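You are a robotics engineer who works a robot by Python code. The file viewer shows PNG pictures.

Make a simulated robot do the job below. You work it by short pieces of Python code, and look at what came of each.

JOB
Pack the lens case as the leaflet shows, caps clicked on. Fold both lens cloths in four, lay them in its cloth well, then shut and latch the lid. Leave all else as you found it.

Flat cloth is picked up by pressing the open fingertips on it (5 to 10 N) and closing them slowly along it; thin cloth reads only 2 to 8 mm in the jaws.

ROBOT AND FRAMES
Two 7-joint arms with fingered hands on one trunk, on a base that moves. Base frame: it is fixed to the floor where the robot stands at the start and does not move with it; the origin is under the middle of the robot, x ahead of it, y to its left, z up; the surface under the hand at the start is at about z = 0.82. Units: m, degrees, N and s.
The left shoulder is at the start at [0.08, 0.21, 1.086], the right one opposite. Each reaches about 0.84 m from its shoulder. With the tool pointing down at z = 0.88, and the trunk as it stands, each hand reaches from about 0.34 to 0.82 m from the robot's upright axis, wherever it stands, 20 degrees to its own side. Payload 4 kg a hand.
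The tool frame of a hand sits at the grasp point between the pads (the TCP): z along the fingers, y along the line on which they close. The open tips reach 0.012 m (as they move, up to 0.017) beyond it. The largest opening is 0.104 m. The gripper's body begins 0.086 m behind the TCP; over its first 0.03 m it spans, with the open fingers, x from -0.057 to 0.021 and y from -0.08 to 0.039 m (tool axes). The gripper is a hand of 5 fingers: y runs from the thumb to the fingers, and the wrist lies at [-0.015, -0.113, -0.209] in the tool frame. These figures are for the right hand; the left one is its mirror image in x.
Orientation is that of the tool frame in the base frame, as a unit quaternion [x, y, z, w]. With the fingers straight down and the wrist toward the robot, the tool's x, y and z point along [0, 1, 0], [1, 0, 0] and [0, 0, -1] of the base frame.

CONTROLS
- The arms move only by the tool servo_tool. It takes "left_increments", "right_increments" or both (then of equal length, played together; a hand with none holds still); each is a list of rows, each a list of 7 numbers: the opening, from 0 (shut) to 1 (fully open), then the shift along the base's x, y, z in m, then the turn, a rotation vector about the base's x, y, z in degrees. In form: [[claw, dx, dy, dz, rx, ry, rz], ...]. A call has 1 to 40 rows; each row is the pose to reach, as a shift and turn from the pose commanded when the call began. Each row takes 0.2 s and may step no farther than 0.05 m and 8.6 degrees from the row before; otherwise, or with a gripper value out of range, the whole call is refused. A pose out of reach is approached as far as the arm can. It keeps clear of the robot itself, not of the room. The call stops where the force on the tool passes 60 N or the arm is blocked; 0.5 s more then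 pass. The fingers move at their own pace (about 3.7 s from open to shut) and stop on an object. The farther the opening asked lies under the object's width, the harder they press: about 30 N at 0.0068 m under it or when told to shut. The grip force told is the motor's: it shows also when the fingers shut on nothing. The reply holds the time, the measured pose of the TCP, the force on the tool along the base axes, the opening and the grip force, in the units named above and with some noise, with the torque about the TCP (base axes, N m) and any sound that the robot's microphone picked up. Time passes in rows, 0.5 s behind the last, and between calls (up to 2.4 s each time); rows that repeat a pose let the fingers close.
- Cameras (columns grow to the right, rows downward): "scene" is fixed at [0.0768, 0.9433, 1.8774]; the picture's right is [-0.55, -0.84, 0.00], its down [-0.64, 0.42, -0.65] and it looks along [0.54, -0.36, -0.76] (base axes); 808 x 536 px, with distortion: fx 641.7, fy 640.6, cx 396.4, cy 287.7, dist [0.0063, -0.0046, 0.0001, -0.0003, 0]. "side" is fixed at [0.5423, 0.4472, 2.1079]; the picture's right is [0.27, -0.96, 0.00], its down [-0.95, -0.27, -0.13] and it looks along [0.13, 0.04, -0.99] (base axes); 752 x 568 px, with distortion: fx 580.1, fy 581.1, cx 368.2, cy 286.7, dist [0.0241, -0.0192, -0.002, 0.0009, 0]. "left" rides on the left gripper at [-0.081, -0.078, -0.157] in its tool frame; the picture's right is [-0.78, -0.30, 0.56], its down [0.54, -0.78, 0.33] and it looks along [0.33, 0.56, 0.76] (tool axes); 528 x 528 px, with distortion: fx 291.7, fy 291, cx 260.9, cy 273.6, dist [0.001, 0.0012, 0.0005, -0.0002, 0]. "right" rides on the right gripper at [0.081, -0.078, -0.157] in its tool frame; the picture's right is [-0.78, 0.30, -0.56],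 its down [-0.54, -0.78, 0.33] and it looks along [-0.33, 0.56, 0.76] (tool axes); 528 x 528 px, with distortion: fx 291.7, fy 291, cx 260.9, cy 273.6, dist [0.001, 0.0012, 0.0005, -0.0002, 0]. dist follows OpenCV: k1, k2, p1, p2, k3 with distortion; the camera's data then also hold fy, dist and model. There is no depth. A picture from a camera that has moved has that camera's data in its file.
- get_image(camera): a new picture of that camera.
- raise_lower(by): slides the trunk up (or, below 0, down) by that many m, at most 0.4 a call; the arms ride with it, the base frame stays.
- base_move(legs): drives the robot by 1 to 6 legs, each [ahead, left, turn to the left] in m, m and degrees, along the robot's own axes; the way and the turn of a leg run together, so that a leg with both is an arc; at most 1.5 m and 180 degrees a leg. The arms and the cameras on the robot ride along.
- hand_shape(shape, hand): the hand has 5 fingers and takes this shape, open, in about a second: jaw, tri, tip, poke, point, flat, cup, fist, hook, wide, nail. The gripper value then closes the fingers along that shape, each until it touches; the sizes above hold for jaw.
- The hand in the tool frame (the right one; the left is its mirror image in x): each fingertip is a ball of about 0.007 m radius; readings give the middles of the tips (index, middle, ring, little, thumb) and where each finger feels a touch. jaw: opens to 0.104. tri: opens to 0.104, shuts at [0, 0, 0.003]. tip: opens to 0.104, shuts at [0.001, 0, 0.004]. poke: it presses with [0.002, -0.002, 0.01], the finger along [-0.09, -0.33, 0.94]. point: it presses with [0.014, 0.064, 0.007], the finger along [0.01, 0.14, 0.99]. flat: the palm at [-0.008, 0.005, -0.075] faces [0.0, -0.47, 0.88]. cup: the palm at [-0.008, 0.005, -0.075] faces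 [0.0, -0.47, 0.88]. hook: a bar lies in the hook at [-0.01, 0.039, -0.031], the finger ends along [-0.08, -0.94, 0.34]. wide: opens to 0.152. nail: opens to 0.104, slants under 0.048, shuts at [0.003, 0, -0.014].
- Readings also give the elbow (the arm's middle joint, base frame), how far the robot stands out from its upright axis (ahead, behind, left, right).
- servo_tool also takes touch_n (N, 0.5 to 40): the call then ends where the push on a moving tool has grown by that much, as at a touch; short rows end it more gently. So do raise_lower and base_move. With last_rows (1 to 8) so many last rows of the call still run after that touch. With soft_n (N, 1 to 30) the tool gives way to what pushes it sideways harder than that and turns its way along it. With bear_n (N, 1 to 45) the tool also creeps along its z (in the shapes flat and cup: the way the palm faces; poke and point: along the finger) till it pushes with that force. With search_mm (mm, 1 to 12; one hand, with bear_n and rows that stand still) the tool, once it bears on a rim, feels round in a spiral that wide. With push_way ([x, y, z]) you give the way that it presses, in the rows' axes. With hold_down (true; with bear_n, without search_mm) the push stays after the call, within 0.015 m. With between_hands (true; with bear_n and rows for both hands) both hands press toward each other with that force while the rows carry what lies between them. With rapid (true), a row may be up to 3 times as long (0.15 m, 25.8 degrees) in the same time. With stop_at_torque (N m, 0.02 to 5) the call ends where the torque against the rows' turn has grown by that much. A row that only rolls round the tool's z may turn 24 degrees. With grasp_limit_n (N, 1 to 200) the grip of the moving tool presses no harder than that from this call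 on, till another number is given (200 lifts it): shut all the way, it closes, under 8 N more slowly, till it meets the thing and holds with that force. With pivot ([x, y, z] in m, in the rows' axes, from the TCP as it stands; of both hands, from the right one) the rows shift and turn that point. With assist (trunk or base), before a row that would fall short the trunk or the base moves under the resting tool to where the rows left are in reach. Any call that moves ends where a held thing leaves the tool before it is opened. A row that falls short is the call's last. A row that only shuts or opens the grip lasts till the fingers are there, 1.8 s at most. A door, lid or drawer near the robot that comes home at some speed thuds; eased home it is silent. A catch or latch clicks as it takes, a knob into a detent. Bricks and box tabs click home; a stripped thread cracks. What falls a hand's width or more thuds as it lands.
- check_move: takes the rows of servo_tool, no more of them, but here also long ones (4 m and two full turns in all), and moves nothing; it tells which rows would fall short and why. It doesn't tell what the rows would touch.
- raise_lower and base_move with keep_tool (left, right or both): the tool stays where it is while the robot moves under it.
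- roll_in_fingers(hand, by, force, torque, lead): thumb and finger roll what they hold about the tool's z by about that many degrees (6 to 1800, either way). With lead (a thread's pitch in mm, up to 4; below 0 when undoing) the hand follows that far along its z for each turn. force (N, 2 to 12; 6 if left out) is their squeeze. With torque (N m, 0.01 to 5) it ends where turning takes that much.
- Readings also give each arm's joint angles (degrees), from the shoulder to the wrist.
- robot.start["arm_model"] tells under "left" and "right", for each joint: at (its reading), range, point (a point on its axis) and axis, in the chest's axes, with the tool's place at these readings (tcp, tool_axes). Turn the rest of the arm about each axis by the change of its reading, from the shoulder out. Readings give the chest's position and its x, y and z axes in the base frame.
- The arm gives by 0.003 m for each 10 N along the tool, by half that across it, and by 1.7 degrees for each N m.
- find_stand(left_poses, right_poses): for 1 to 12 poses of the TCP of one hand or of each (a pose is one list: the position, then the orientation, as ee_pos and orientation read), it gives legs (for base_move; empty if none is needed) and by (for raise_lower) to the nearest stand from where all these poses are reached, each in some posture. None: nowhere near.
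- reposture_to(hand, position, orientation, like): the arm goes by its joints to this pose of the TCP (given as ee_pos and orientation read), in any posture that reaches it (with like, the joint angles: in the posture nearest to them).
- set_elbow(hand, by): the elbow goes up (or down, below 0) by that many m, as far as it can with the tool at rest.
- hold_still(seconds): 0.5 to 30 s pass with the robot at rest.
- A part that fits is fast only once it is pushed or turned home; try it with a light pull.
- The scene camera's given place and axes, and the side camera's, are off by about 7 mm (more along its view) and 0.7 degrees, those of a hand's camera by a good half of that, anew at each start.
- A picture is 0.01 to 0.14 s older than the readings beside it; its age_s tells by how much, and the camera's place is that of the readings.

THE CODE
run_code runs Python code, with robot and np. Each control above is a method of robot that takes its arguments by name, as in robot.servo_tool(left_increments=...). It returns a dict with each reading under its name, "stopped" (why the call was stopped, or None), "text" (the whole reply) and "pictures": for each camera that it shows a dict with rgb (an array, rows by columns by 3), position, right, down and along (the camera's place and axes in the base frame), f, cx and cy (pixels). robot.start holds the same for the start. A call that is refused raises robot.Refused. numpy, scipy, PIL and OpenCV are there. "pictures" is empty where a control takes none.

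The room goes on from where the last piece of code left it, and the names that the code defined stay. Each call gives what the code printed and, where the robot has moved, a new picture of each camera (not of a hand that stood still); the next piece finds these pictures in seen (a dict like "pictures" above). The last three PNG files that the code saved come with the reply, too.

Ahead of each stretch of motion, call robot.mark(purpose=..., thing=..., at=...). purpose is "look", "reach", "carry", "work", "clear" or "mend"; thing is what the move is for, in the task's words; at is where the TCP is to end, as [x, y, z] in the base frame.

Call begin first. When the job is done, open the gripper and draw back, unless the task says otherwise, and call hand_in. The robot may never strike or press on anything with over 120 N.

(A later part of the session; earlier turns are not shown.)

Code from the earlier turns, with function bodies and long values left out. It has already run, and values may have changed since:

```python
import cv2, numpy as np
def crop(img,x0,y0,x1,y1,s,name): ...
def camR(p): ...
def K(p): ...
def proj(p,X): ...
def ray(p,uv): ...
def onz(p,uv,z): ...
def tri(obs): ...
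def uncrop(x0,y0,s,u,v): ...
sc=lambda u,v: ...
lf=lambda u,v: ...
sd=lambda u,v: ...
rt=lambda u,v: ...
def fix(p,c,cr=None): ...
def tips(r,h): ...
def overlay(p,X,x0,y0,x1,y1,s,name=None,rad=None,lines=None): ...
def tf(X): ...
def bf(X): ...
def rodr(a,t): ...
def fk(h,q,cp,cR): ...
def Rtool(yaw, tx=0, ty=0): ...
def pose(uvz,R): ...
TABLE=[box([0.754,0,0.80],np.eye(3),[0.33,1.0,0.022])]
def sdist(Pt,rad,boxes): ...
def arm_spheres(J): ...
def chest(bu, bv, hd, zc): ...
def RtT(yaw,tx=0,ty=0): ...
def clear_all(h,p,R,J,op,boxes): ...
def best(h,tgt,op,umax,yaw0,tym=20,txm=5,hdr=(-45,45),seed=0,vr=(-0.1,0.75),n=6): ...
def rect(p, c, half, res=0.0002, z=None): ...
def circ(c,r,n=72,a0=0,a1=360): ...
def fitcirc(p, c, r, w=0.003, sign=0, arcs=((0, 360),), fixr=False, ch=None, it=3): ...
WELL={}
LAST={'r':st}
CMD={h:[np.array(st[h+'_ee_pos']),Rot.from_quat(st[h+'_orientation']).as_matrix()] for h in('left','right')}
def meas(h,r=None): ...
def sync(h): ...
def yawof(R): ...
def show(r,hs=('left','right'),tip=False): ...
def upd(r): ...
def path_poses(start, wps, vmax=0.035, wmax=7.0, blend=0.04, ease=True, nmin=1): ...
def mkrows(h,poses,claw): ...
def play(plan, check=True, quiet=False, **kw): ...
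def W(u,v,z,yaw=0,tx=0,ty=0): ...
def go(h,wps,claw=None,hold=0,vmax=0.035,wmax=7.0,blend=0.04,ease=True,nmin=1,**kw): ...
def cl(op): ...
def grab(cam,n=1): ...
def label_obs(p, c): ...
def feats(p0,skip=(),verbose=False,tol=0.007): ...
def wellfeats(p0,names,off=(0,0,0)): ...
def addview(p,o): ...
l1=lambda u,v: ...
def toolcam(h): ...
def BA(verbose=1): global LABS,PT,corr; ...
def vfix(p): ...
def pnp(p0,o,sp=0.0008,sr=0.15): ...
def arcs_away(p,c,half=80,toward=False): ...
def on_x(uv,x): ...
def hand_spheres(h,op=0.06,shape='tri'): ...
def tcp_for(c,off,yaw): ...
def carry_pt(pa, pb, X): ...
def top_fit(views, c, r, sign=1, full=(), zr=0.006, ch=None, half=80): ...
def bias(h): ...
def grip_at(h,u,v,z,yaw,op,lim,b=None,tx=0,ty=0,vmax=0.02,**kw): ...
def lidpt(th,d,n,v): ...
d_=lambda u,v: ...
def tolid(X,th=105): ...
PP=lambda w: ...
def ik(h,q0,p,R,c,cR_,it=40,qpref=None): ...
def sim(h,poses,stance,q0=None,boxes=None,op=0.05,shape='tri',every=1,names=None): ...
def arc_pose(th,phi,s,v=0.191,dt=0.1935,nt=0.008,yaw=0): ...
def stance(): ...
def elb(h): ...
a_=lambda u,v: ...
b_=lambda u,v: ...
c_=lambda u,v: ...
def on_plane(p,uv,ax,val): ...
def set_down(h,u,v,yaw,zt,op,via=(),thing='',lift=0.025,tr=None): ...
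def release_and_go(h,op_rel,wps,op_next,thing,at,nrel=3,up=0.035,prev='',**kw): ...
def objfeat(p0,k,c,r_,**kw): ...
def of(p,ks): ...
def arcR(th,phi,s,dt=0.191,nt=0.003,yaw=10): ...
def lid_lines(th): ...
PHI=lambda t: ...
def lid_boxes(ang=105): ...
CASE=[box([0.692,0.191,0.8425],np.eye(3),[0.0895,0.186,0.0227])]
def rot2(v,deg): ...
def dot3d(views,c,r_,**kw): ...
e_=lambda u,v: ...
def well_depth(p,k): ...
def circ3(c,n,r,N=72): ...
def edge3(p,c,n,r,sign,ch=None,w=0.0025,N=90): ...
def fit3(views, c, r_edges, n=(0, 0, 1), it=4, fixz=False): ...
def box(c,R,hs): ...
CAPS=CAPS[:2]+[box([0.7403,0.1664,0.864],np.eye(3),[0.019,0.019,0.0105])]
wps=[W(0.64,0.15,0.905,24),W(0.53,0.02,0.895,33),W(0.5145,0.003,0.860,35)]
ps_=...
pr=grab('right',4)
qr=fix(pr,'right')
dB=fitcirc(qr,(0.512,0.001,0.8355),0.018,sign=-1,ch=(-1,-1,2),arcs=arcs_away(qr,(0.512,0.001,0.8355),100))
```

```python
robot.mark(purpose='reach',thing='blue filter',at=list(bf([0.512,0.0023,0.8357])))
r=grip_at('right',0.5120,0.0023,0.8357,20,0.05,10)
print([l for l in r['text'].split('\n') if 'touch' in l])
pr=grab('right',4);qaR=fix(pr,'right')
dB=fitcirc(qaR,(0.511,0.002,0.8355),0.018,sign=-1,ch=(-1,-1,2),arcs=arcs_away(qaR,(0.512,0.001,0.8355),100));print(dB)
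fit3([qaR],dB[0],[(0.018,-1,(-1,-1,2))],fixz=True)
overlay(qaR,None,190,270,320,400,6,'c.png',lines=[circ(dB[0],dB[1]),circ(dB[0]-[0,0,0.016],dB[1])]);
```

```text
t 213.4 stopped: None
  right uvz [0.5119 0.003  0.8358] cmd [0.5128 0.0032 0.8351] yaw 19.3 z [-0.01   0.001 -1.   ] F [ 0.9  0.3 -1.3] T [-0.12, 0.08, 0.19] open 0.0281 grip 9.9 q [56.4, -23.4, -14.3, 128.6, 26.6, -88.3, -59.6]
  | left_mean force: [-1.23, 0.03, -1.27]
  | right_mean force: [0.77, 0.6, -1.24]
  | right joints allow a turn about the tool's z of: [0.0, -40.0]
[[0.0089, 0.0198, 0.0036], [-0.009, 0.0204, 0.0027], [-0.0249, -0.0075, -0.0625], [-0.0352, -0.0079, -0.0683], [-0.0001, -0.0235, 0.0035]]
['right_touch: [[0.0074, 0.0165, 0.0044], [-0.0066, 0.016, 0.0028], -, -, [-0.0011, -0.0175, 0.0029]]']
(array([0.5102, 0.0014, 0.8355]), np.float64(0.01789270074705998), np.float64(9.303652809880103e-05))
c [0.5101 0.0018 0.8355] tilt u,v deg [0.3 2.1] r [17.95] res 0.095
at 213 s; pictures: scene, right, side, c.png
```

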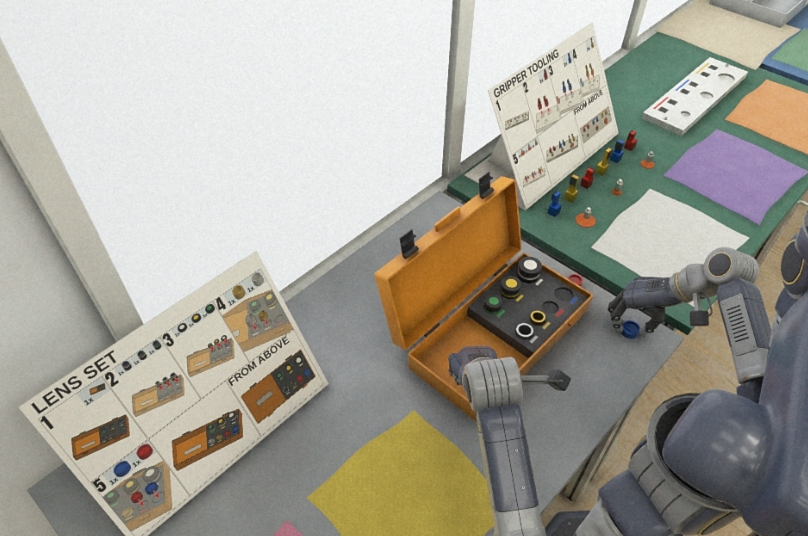

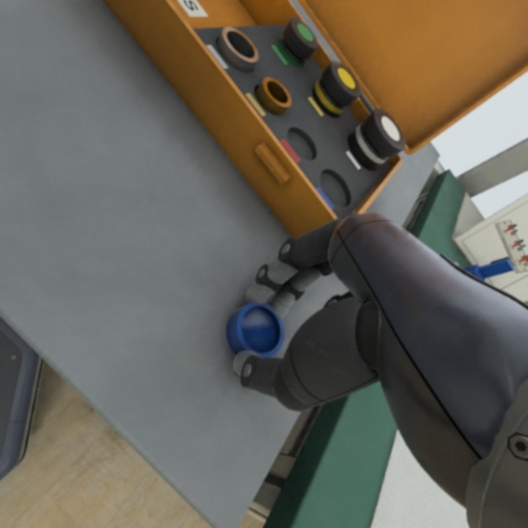

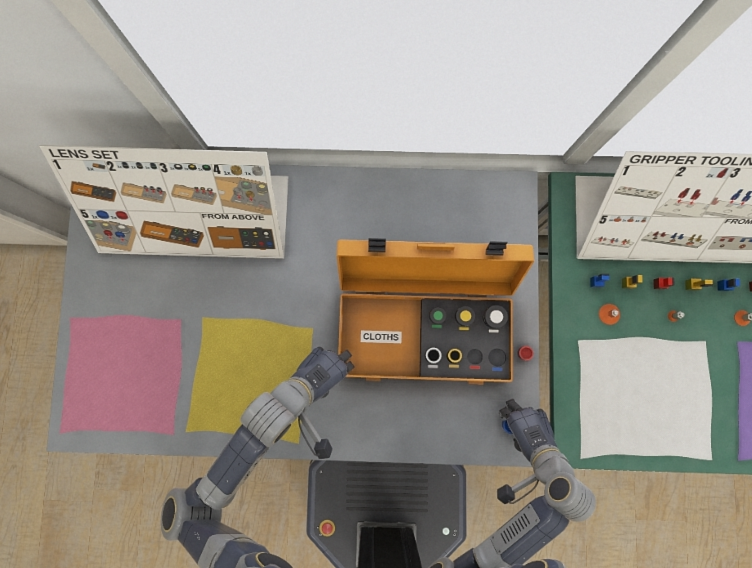

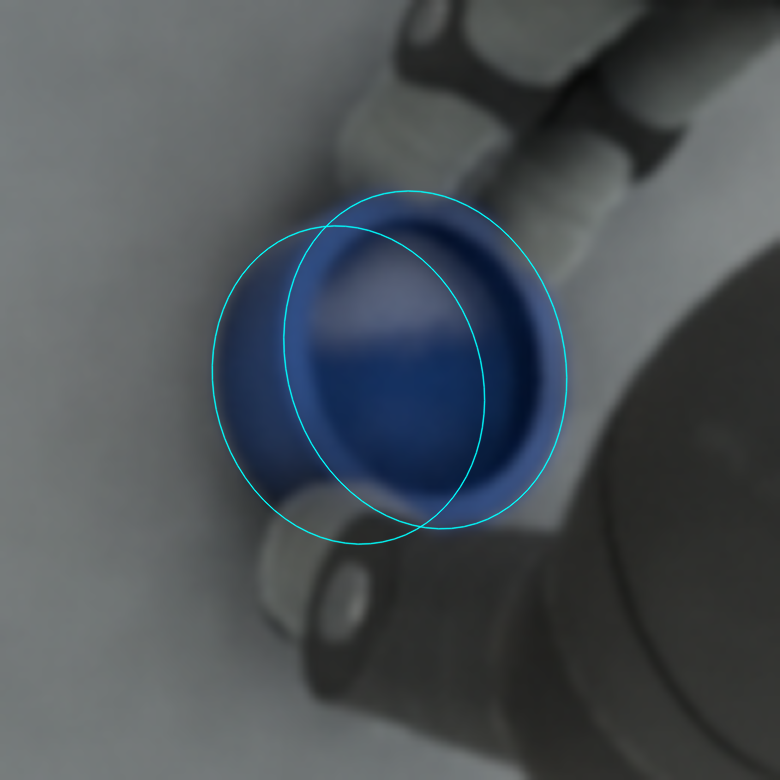

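```python
robot.mark(purpose='carry',thing='blue filter',at=list(bf([0.6567,0.0372,0.873])))
r=go('right',[W(0.5148,0.0035,0.86,20),W(0.55,0.012,0.897,20),W(0.6567,0.0372,0.897,20),W(0.6567,0.0372,0.8735,20)],0,blend=0.02,hold=1)
pl=grab('left',5);pr=grab('right',5)
ol=feats(pl,verbose=True);orr=feats(pr,verbose=True)
crop(pr['rgb'],150,230,350,430,4,'c.png')
```

```text
t 215.4 stopped: None
  right uvz [0.6559 0.037  0.8738] cmd [0.6567 0.0372 0.8735] yaw 19.4 z [-0.011  0.002 -1.   ] F [-0.6  0.9 -0.2] T [-0.02, -0.1, 0.07] open 0.0289 grip 9.8 q [41.4, 9.4, -32.0, 112.9, 21.1, -87.2, -21.8]
  | right joints allow a turn about the tool's z of: [90.0, -190.0]
left lab_blue [-0.4 -0.8  0. ] 127
left lab_brass [-0.3 -0.1  0. ] 127
left lab_green [-0.1 -0.1  0. ] 130
left lab_red [-0.2  0.3  0. ] 143
left lab_silver [-0.3 -0.   0. ] 125
left lab_white [ 0.  -0.7  0. ] 116
left lab_yel [-0.  -0.4  0. ] 128
right lab_blue [ 0.2 -1.1  0. ] 138
right lab_brass [-0.1 -0.2  0. ] 130
right lab_green [-0.3 -0.1  0. ] 133
right lab_red [-0.2  0.2  0. ] 134
right lab_silver [-0.1 -0.2  0. ] 129
right lab_white [3.2 5.  0. ] 300
right lab_yel [-0.2 -0.2  0. ] 138
at 215 s; pictures: scene, right, side, c.png
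```

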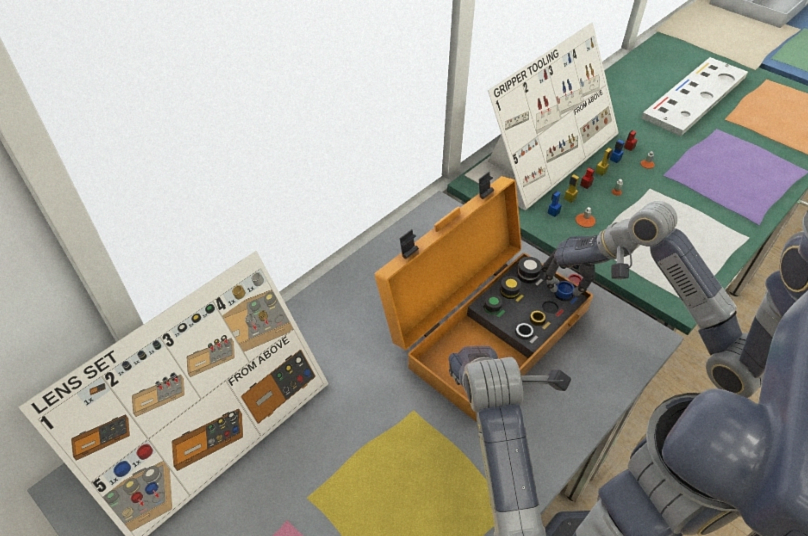

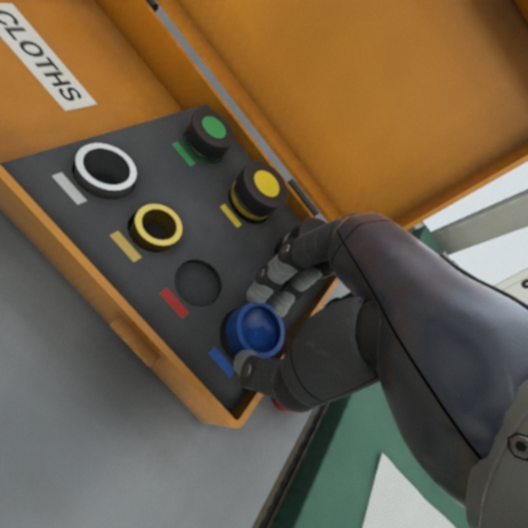

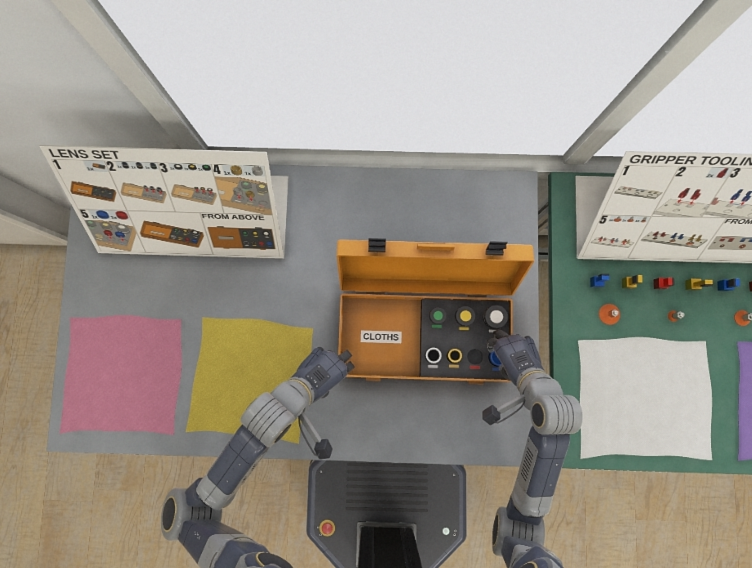

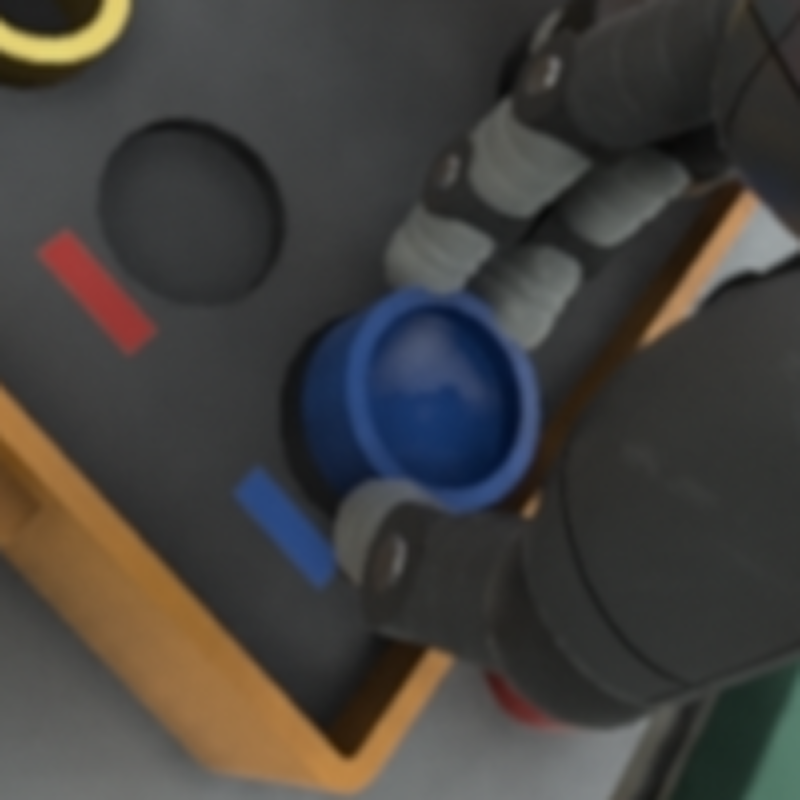

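```python
ol=feats(pl,skip=('lab_white',));orr=feats(pr,skip=('lab_white','lab_blue'));orr.update(wellfeats(pr,['red']))
ql=pnp(pl,ol);qr=pnp(pr,orr)
c=carry_pt(qaR,qr,dB[0]);print('carry',c)
print(fitcirc(qr,c,0.018,sign=-1,ch=(-1,-1,2),arcs=arcs_away(qr,c,100)))
cc=c-[0,0,0.016];a0=np.degrees(np.arctan2(*(tf(qr['position'])-cc)[1::-1]))
print('foot',fitcirc(qr,cc,0.018,sign=-1,ch=(-1,-1,2),arcs=((a0-80,a0+40),),fixr=True),a0)
Wc,Wr=WELL['blue'];print(Wc)
u0=proj(ql,bf(c))[0].astype(int)
for q,nm,bx in((ql,'a.png',(max(u0[0]-35,0),max(u0[1]-35,0),u0[0]+35,u0[1]+35)),(qr,'c.png',(205,285,295,375))):
    overlay(q,None,*bx,9,nm,lines=[circ(Wc,Wr),circ(c,0.018),circ(cc,0.018)])
```

```text
pnp 6 [ 0.2 -0.7  0.4] [0.09 0.02 0.02] cost 6.7
pnp 6 [ 0.2 -0.2 -0.2] [ 0.    0.03 -0.  ] cost 6.8
carry [0.6543 0.0355 0.8739]
(array([0.6547, 0.035 , 0.8739]), np.float64(0.017853930778799394), np.float64(9.63143571684575e-05))
foot (array([0.6547, 0.0356, 0.8579]), 0.018, np.float64(4.7674895471109106e-05)) 152.41126866409087
[0.6539 0.0357 0.8522]
at 215 s; pictures: a.png, c.png
```

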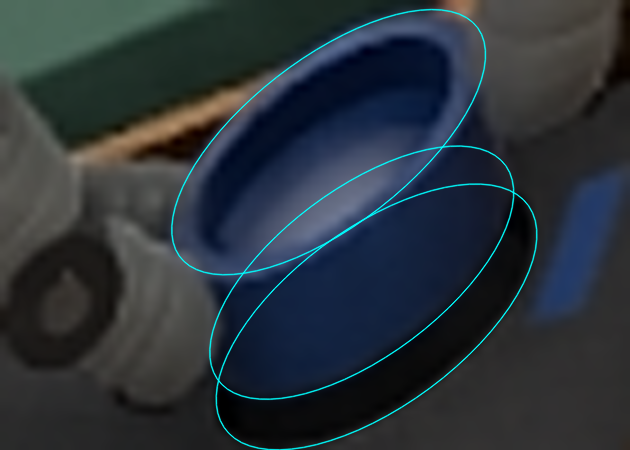

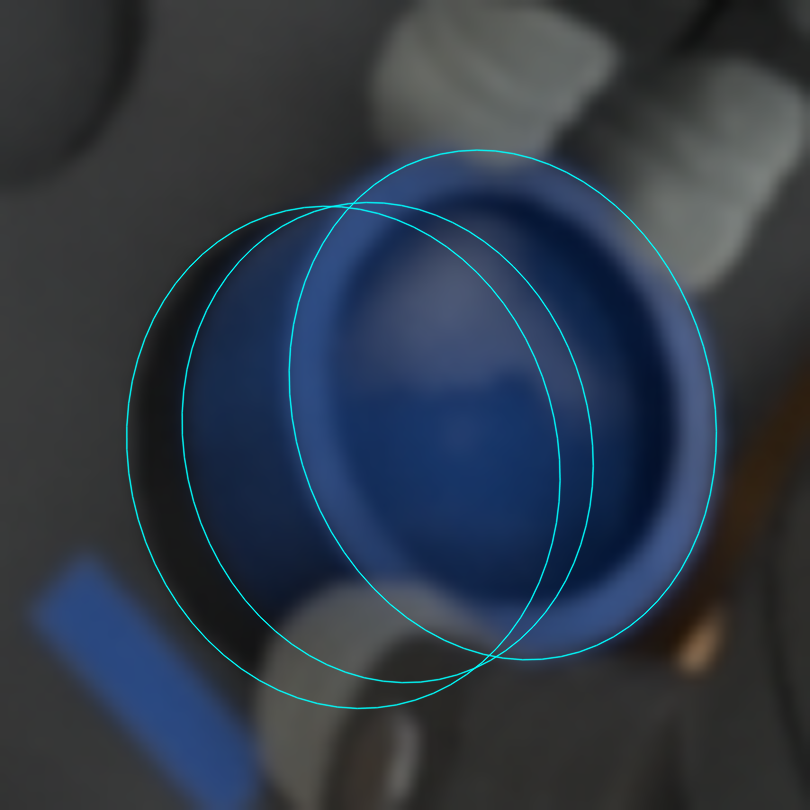

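```python
robot.mark(purpose='carry',thing='blue filter',at=list(bf([0.656,0.0374,0.862])))
r=play({'right':([W(0.6560,0.0374,z,20) for z in [0.8715,0.869,0.8665,0.8645,0.863,0.8618]],0)},touch_n=8)
pl=grab('left',3);pr=grab('right',3)
ql=fix(pl,'left');qr=fix(pr,'right')
c=carry_pt(qaR,qr,dB[0]);print('carry',c)
overlay(qr,None,205,285,295,375,9,'c.png',lines=[circ(Wc,Wr),circ(c,0.018)]);
```

```text
t 216.9 stopped: None
  right uvz [0.6553 0.0369 0.8641] cmd [0.656  0.0374 0.8618] yaw 19.3 z [-0.007  0.004 -1.   ] F [1.7 0.2 2.5] T [0.08, 0.0, 0.11] open 0.0285 grip 10.1 q [41.7, 7.7, -31.8, 112.1, 20.6, -85.2, -23.4]
  | right joints allow a turn about the tool's z of: [90.0, -190.0]
carry [0.6536 0.0352 0.8638]
at 217 s; pictures: scene, right, side, c.png
```

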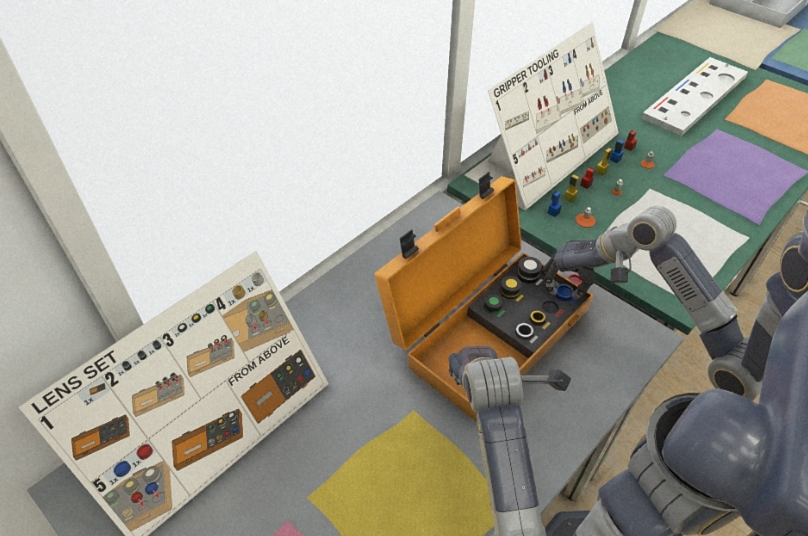

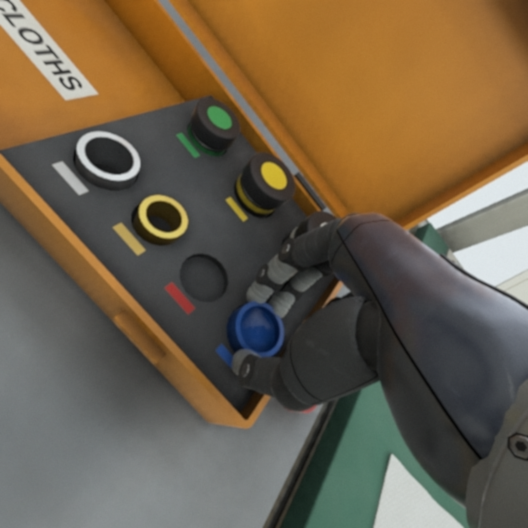

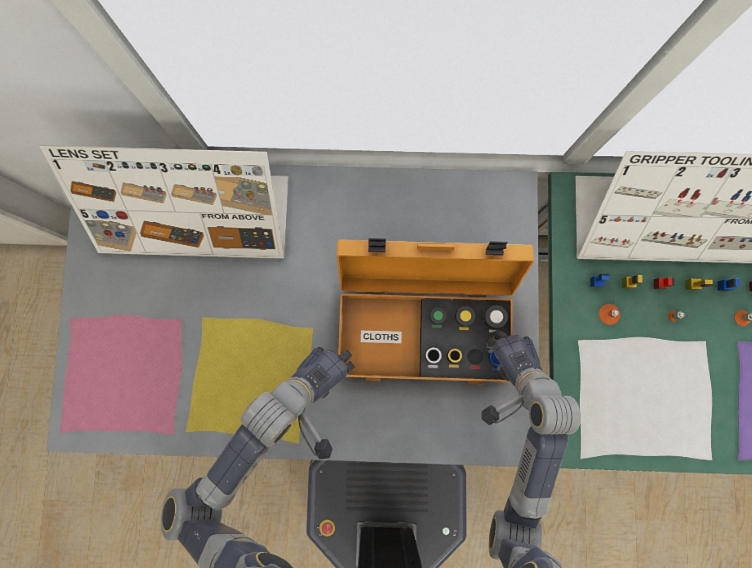

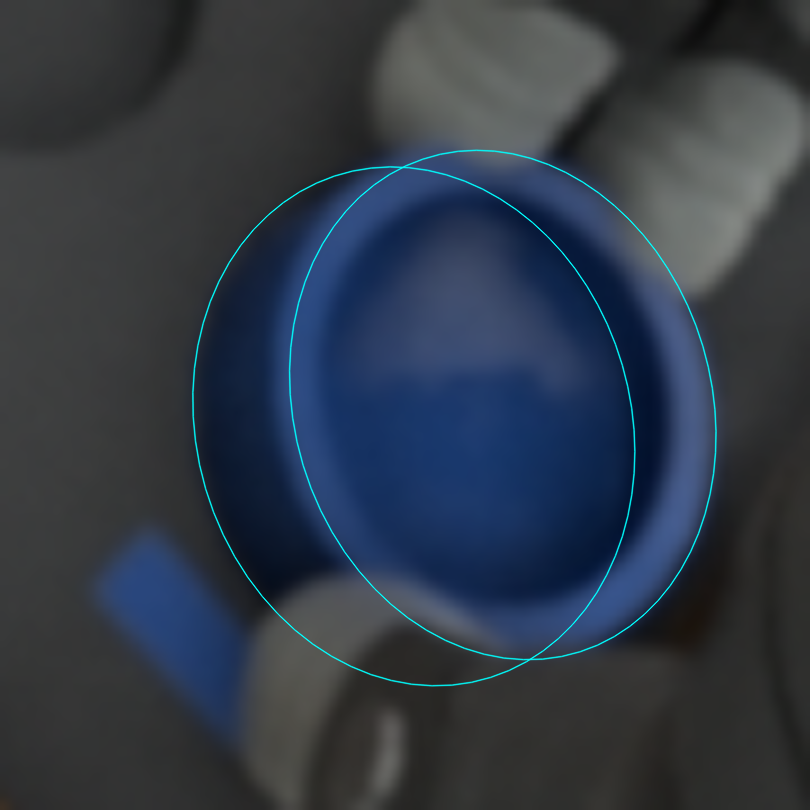

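```python
_=sim('right',[W(0.6675,-0.027,0.86,0),W(0.6675,-0.027,0.836,0)],stance(),boxes=CASE+CAPS+lid_boxes(105),op=0.046)
CMD['right']=CMD['right']
r=release_and_go('right',0.042,[W(0.6675,-0.027,0.892,2),W(0.6675,-0.0275,0.862,0)],0.046,'red filter',(0.6675,-0.0275,0.862),prev='blue filter',up=0.03)
pr=grab('right',4);qr=fix(pr,'right')
dR=fitcirc(qr,(0.665,-0.028,0.836),0.0153,sign=-1,ch=(2,-1,-1),arcs=arcs_away(qr,(0.665,-0.028,0.836),100));print(dR)
overlay(qr,None,150,230,350,430,4,'c.png',lines=[circ(dR[0],dR[1]),circ(dR[0]-[0,0,0.016],dR[1])]);
orr=feats(pr,verbose=True)
```

```text
0 [ 0.668 -0.027  0.86 ] q [ 43.   8. -29. 110.  12. -81. -11.] err 0.000 elbow [0.3  0.01 0.91] wrist [ 0.55 -0.04  1.07] clr 0.015 at [ 0.009  0.037 -0.012]
1 [ 0.668 -0.027  0.836] q [ 44.   6. -28. 107.  12. -76. -14.] err 0.000 elbow [0.29 0.02 0.91] wrist [ 0.55 -0.04  1.05] clr 0.013 at [ 0.009  0.044 -0.033]
t 219.7 stopped: None
  right uvz [ 0.6668 -0.0291  0.8619] cmd [ 0.6675 -0.0275  0.862 ] yaw -0.6 z [-0.011  0.004 -1.   ] F [ 0.1  0.3 -0.7] T [0.06, -0.08, 0.09] open 0.046 grip 0.1 q [43.1, 8.8, -27.4, 110.4, 12.6, -82.5, -11.3]
  | right joints allow a turn about the tool's z of: [80.0, -200.0]
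(array([ 0.665 , -0.0308,  0.836 ]), np.float64(0.01536910886124633), np.float64(4.164206221559249e-05))
right lab_blue [-0.1  0.3  0. ] 129
right lab_white [-0.  0.  0.] 132
right lab_yel [-0.1 -0.   0. ] 131
at 220 s; pictures: scene, right, side, c.png
```

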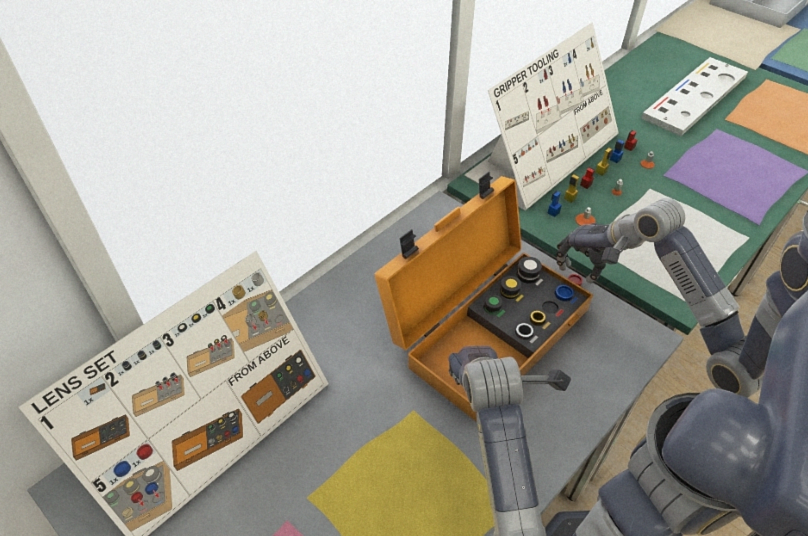

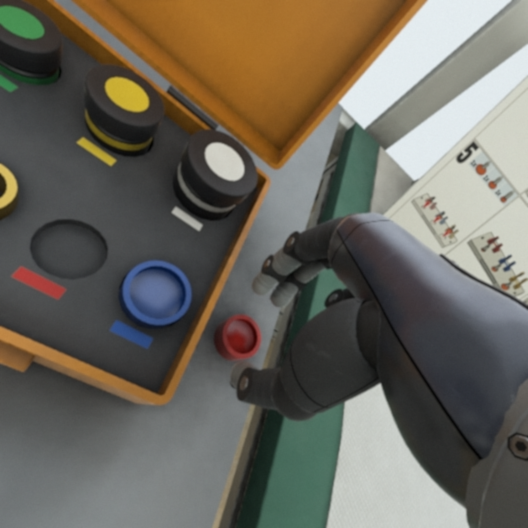

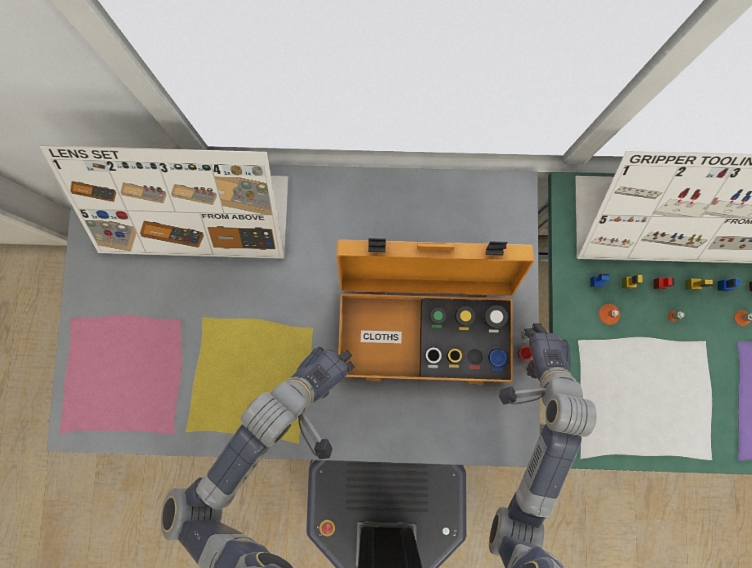

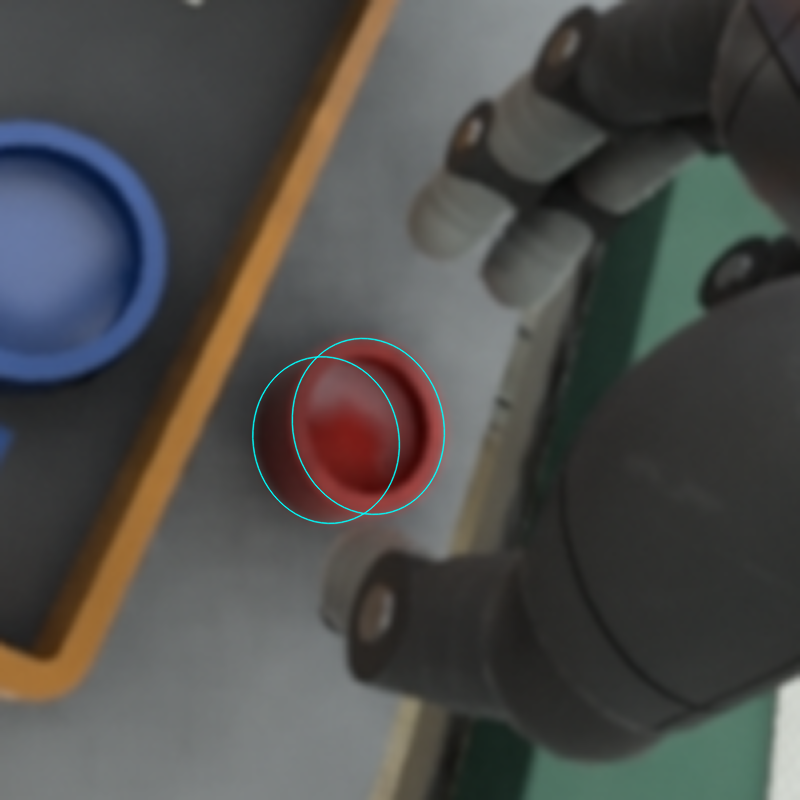

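```python
robot.mark(purpose='reach',thing='red filter',at=list(bf([0.6667,-0.0305,0.8358])))
r=grip_at('right',0.6667,-0.0306,0.8358,0,0.044,10,b=np.array([-0.0007,-0.001,0.0005]))
print([l for l in r['text'].split('\n') if 'touch' in l])
pr=grab('right',4);qaR=fix(pr,'right')
dR=fitcirc(qaR,(0.665,-0.0308,0.836),0.0153,sign=-1,ch=(2,-1,-1),arcs=arcs_away(qaR,(0.665,-0.028,0.836),100));print(dR)
fit3([qaR],dR[0],[(0.0153,-1,(2,-1,-1))],fixz=True)
overlay(qaR,None,190,270,320,400,6,'c.png',lines=[circ(dR[0],dR[1]),circ(dR[0]-[0,0,0.016],dR[1])]);
```

```text
t 222.5 stopped: None
  right uvz [ 0.6666 -0.0304  0.8359] cmd [ 0.6674 -0.0296  0.8353] yaw -0.5 z [-0.011  0.004 -1.   ] F [-0.2 -0.7 -0.1] T [0.07, 0.05, 0.25] open 0.0239 grip 7.1 q [43.5, 5.8, -26.9, 107.6, 12.1, -77.3, -13.9]
  | left_mean force: [-1.58, 0.47, -1.01]
  | right_mean force: [0.0, -0.66, -0.13]
  | right joints allow a turn about the tool's z of: [90.0, -200.0]
[[0.0089, 0.0172, 0.005], [-0.0089, 0.0172, 0.004], [-0.025, -0.007, -0.0624], [-0.0365, -0.0088, -0.0667], [0.0, -0.0223, 0.0029]]
['right_touch: [[0.0063, 0.0133, 0.0044], [-0.0079, 0.0131, 0.0038], -, -, [-0.0001, -0.017, 0.0036]]']
(array([ 0.6635, -0.0314,  0.836 ]), np.float64(0.015277880639578903), np.float64(8.85861384477481e-05))
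c [ 0.6636 -0.0311  0.836 ] tilt u,v deg [1.2 1.7] r [15.33] res 0.104
at 223 s; pictures: scene, right, side, c.png
```

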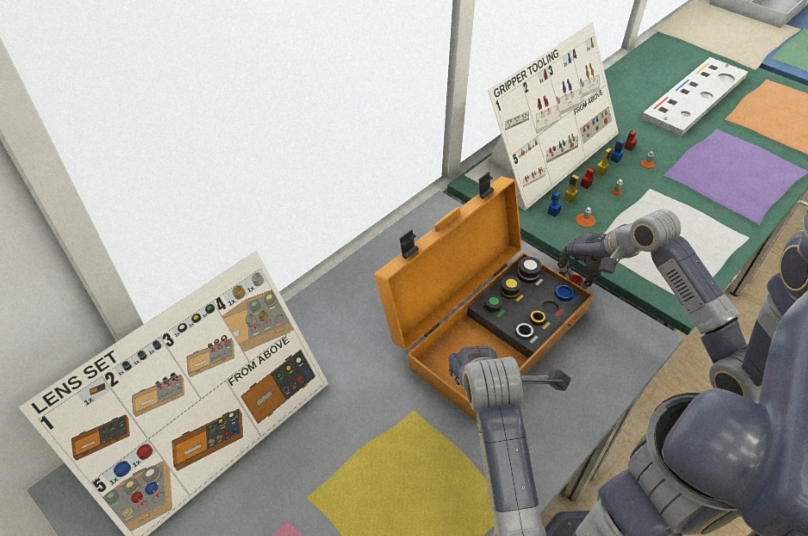

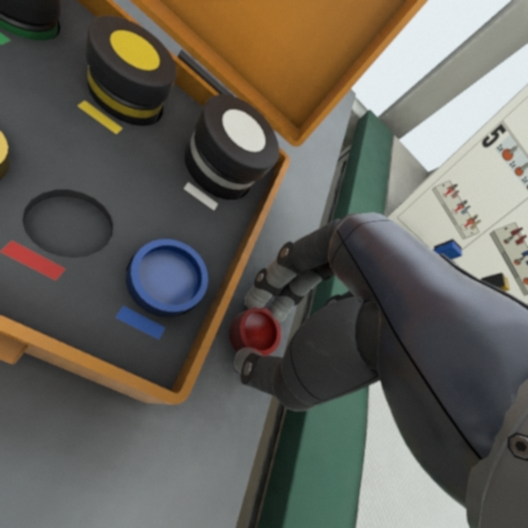

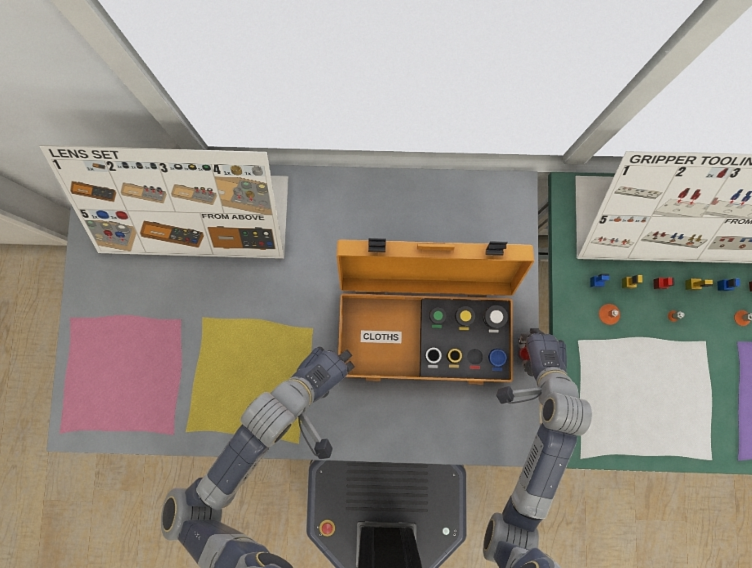

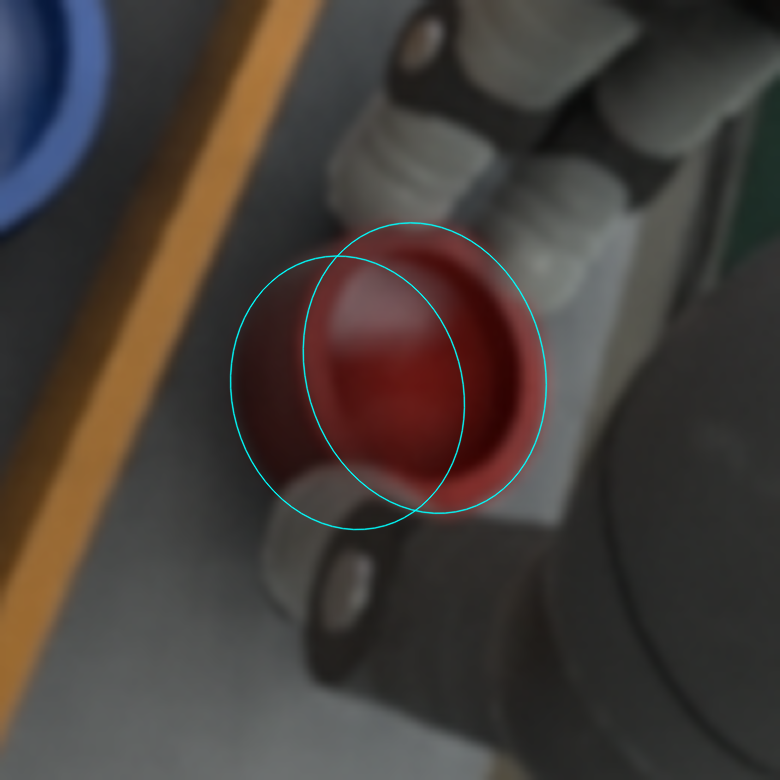

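```python
robot.mark(purpose='carry',thing='red filter',at=list(bf([0.6578,0.085,0.8735])))
r=go('right',[W(0.6674,-0.0296,0.896,0),W(0.6578,0.085,0.896,4),W(0.6578,0.085,0.8735,4)],0,blend=0.018,hold=1)
pl=grab('left',5);pr=grab('right',5)
ol=feats(pl,verbose=True);orr=feats(pr,verbose=True,tol=0.002)
ql=pnp(pl,feats(pl,tol=0.002));qr=pnp(pr,orr)
c=carry_pt(qaR,qr,dR[0]);print('carry',c)
print(fitcirc(qr,c,0.0153,sign=-1,ch=(2,-1,-1),arcs=arcs_away(qr,c,100)))
cc=c-[0,0,0.016];a0=np.degrees(np.arctan2(*(tf(qr['position'])-cc)[1::-1]))
print('foot',fitcirc(qr,cc,0.0153,sign=-1,ch=(2,-1,-1),arcs=((a0-80,a0+40),),fixr=True),a0)
Wc,Wr=WELL['red'];print(Wc)
u0=proj(ql,bf(c))[0].astype(int)
for q,nm,bx in((ql,'a.png',(max(u0[0]-35,0),max(u0[1]-35,0),u0[0]+35,u0[1]+35)),(qr,'c.png',(205,285,295,375))):
    overlay(q,None,*bx,9,nm,lines=[circ(Wc,Wr),circ(c,0.0153),circ(cc,0.0153)])
```

```text
t 224.6 stopped: None
  right uvz [0.6565 0.0848 0.8736] cmd [0.6578 0.085  0.8735] yaw 3.6 z [-0.005  0.003 -1.   ] F [ 2.   1.1 -1.4] T [-0.17, 0.26, 0.26] open 0.0239 grip 6.9 q [31.9, 6.6, -38.9, 115.9, 1.4, -84.3, 5.2]
  | right joints allow a turn about the tool's z of: [60.0, -220.0]
left lab_blue [-0.4 -1.2  0. ] 136
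left lab_brass [-0.3  0.1  0. ] 125
left lab_green [-0.1  0.2  0. ] 131
left lab_red [-0.4 -0.4  0. ] 128
left lab_silver [-0.3  0.1  0. ] 127
left lab_white [ 5.7 -4.   0. ] 334
left lab_yel [ 0.  -0.4  0. ] 128
right lab_blue [-2.3  0.1  0. ] 71
right lab_brass [0.1 0.1 0. ] 130
right lab_green [-0.1  0.3  0. ] 131
right lab_red [0.6 2.2 0. ] 105
right lab_silver [0.1 0.1 0. ] 130
right lab_white [ 0.3 -2.6  0. ] 116
right lab_yel [ 0.1 -0.1  0. ] 138
pnp 6 [ 0.7 -1.6  0.9] [ 0.15  0.1  -0.02] cost 6.0
pnp 4 [0.  0.2 0.1] [-0.02 -0.   -0.03] cost 3.2
carry [0.6535 0.0833 0.8738]
(array([0.6535, 0.0827, 0.8738]), np.float64(0.015283401344640799), np.float64(0.00010717291485198361))
foot (array([0.6539, 0.0831, 0.8578]), 0.0153, np.float64(4.5890740212797174e-05)) 136.37191005035197
[0.6541 0.0837 0.8522]
at 225 s; pictures: scene, right, side, a.png, c.png
```

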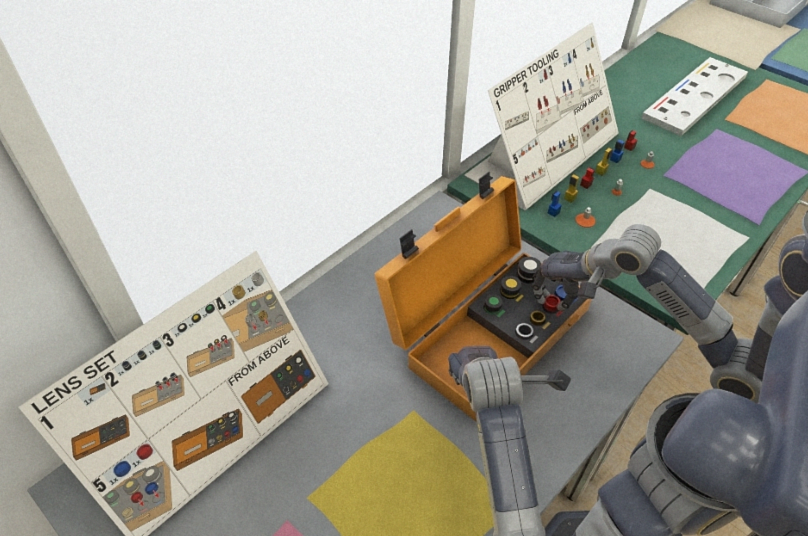

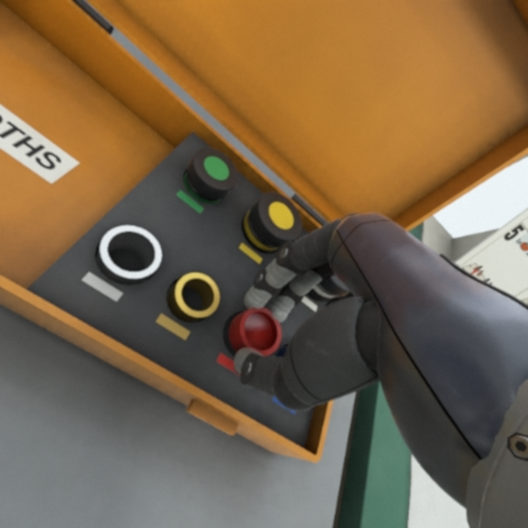

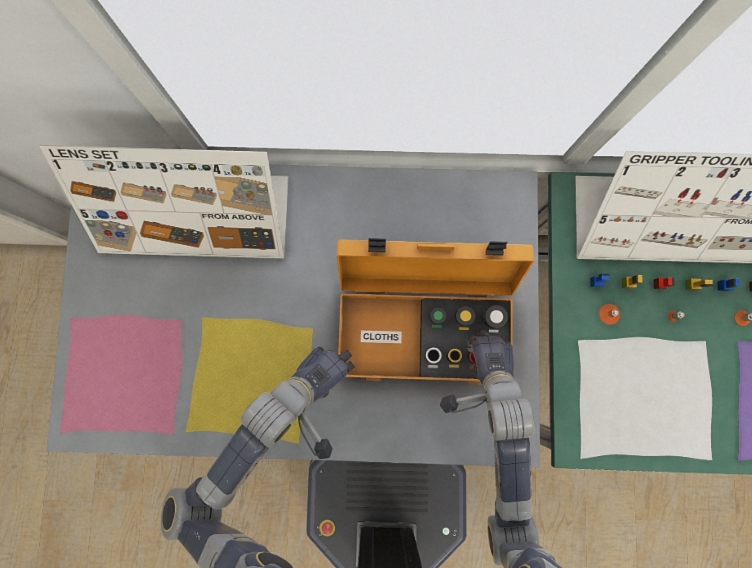

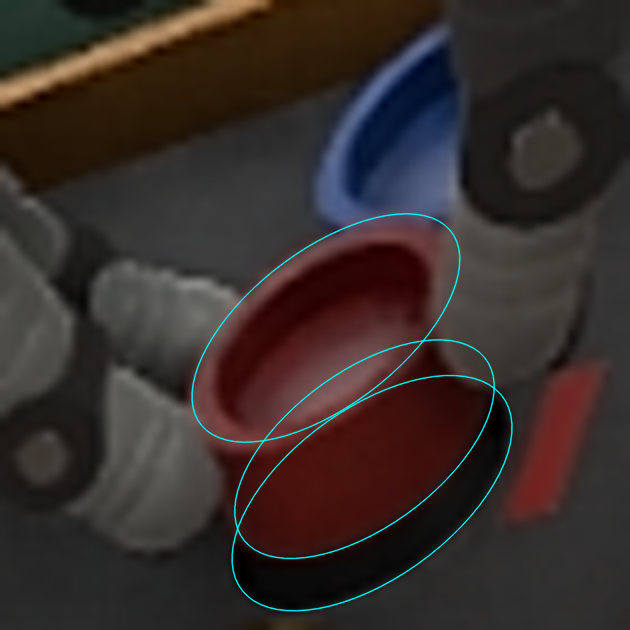

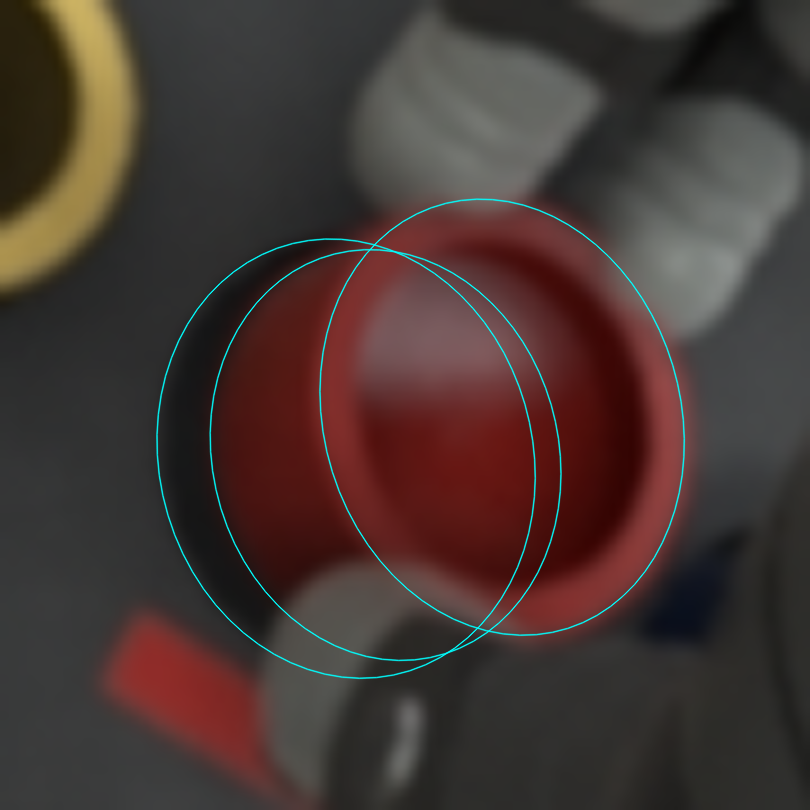

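```python
robot.mark(purpose='carry',thing='red filter',at=list(bf([0.658,0.0855,0.862])))
r=play({'right':([W(0.6580,0.0855,z,4) for z in [0.8715,0.869,0.8665,0.8645,0.863,0.862]],0)},touch_n=8)
pl=grab('left',3);pr=grab('right',3)
ql=fix(pl,'left');qr=fix(pr,'right')
c=carry_pt(qaR,qr,dR[0]);print('carry',c)
overlay(qr,None,205,285,295,375,9,'c.png',lines=[circ(Wc,Wr),circ(c,0.0153)]);
overlay(ql,None,u0[0]-35,max(u0[1]-35,0),u0[0]+35,u0[1]+35,9,'a.png',lines=[circ(Wc,Wr),circ(c,0.0153)]);
```

```text
t 226.0 stopped: None
  right uvz [0.6575 0.085  0.8639] cmd [0.658  0.0855 0.862 ] yaw 3.6 z [-0.003  0.003 -1.   ] F [1.1 1.1 3.4] T [-0.22, 0.28, 0.32] open 0.0243 grip 7.6 q [32.2, 5.1, -38.7, 114.7, 0.9, -81.9, 4.4]
  | right joints allow a turn about the tool's z of: [70.0, -220.0]
carry [0.6544 0.0838 0.864 ]
at 226 s; pictures: scene, right, side, c.png, a.png
```

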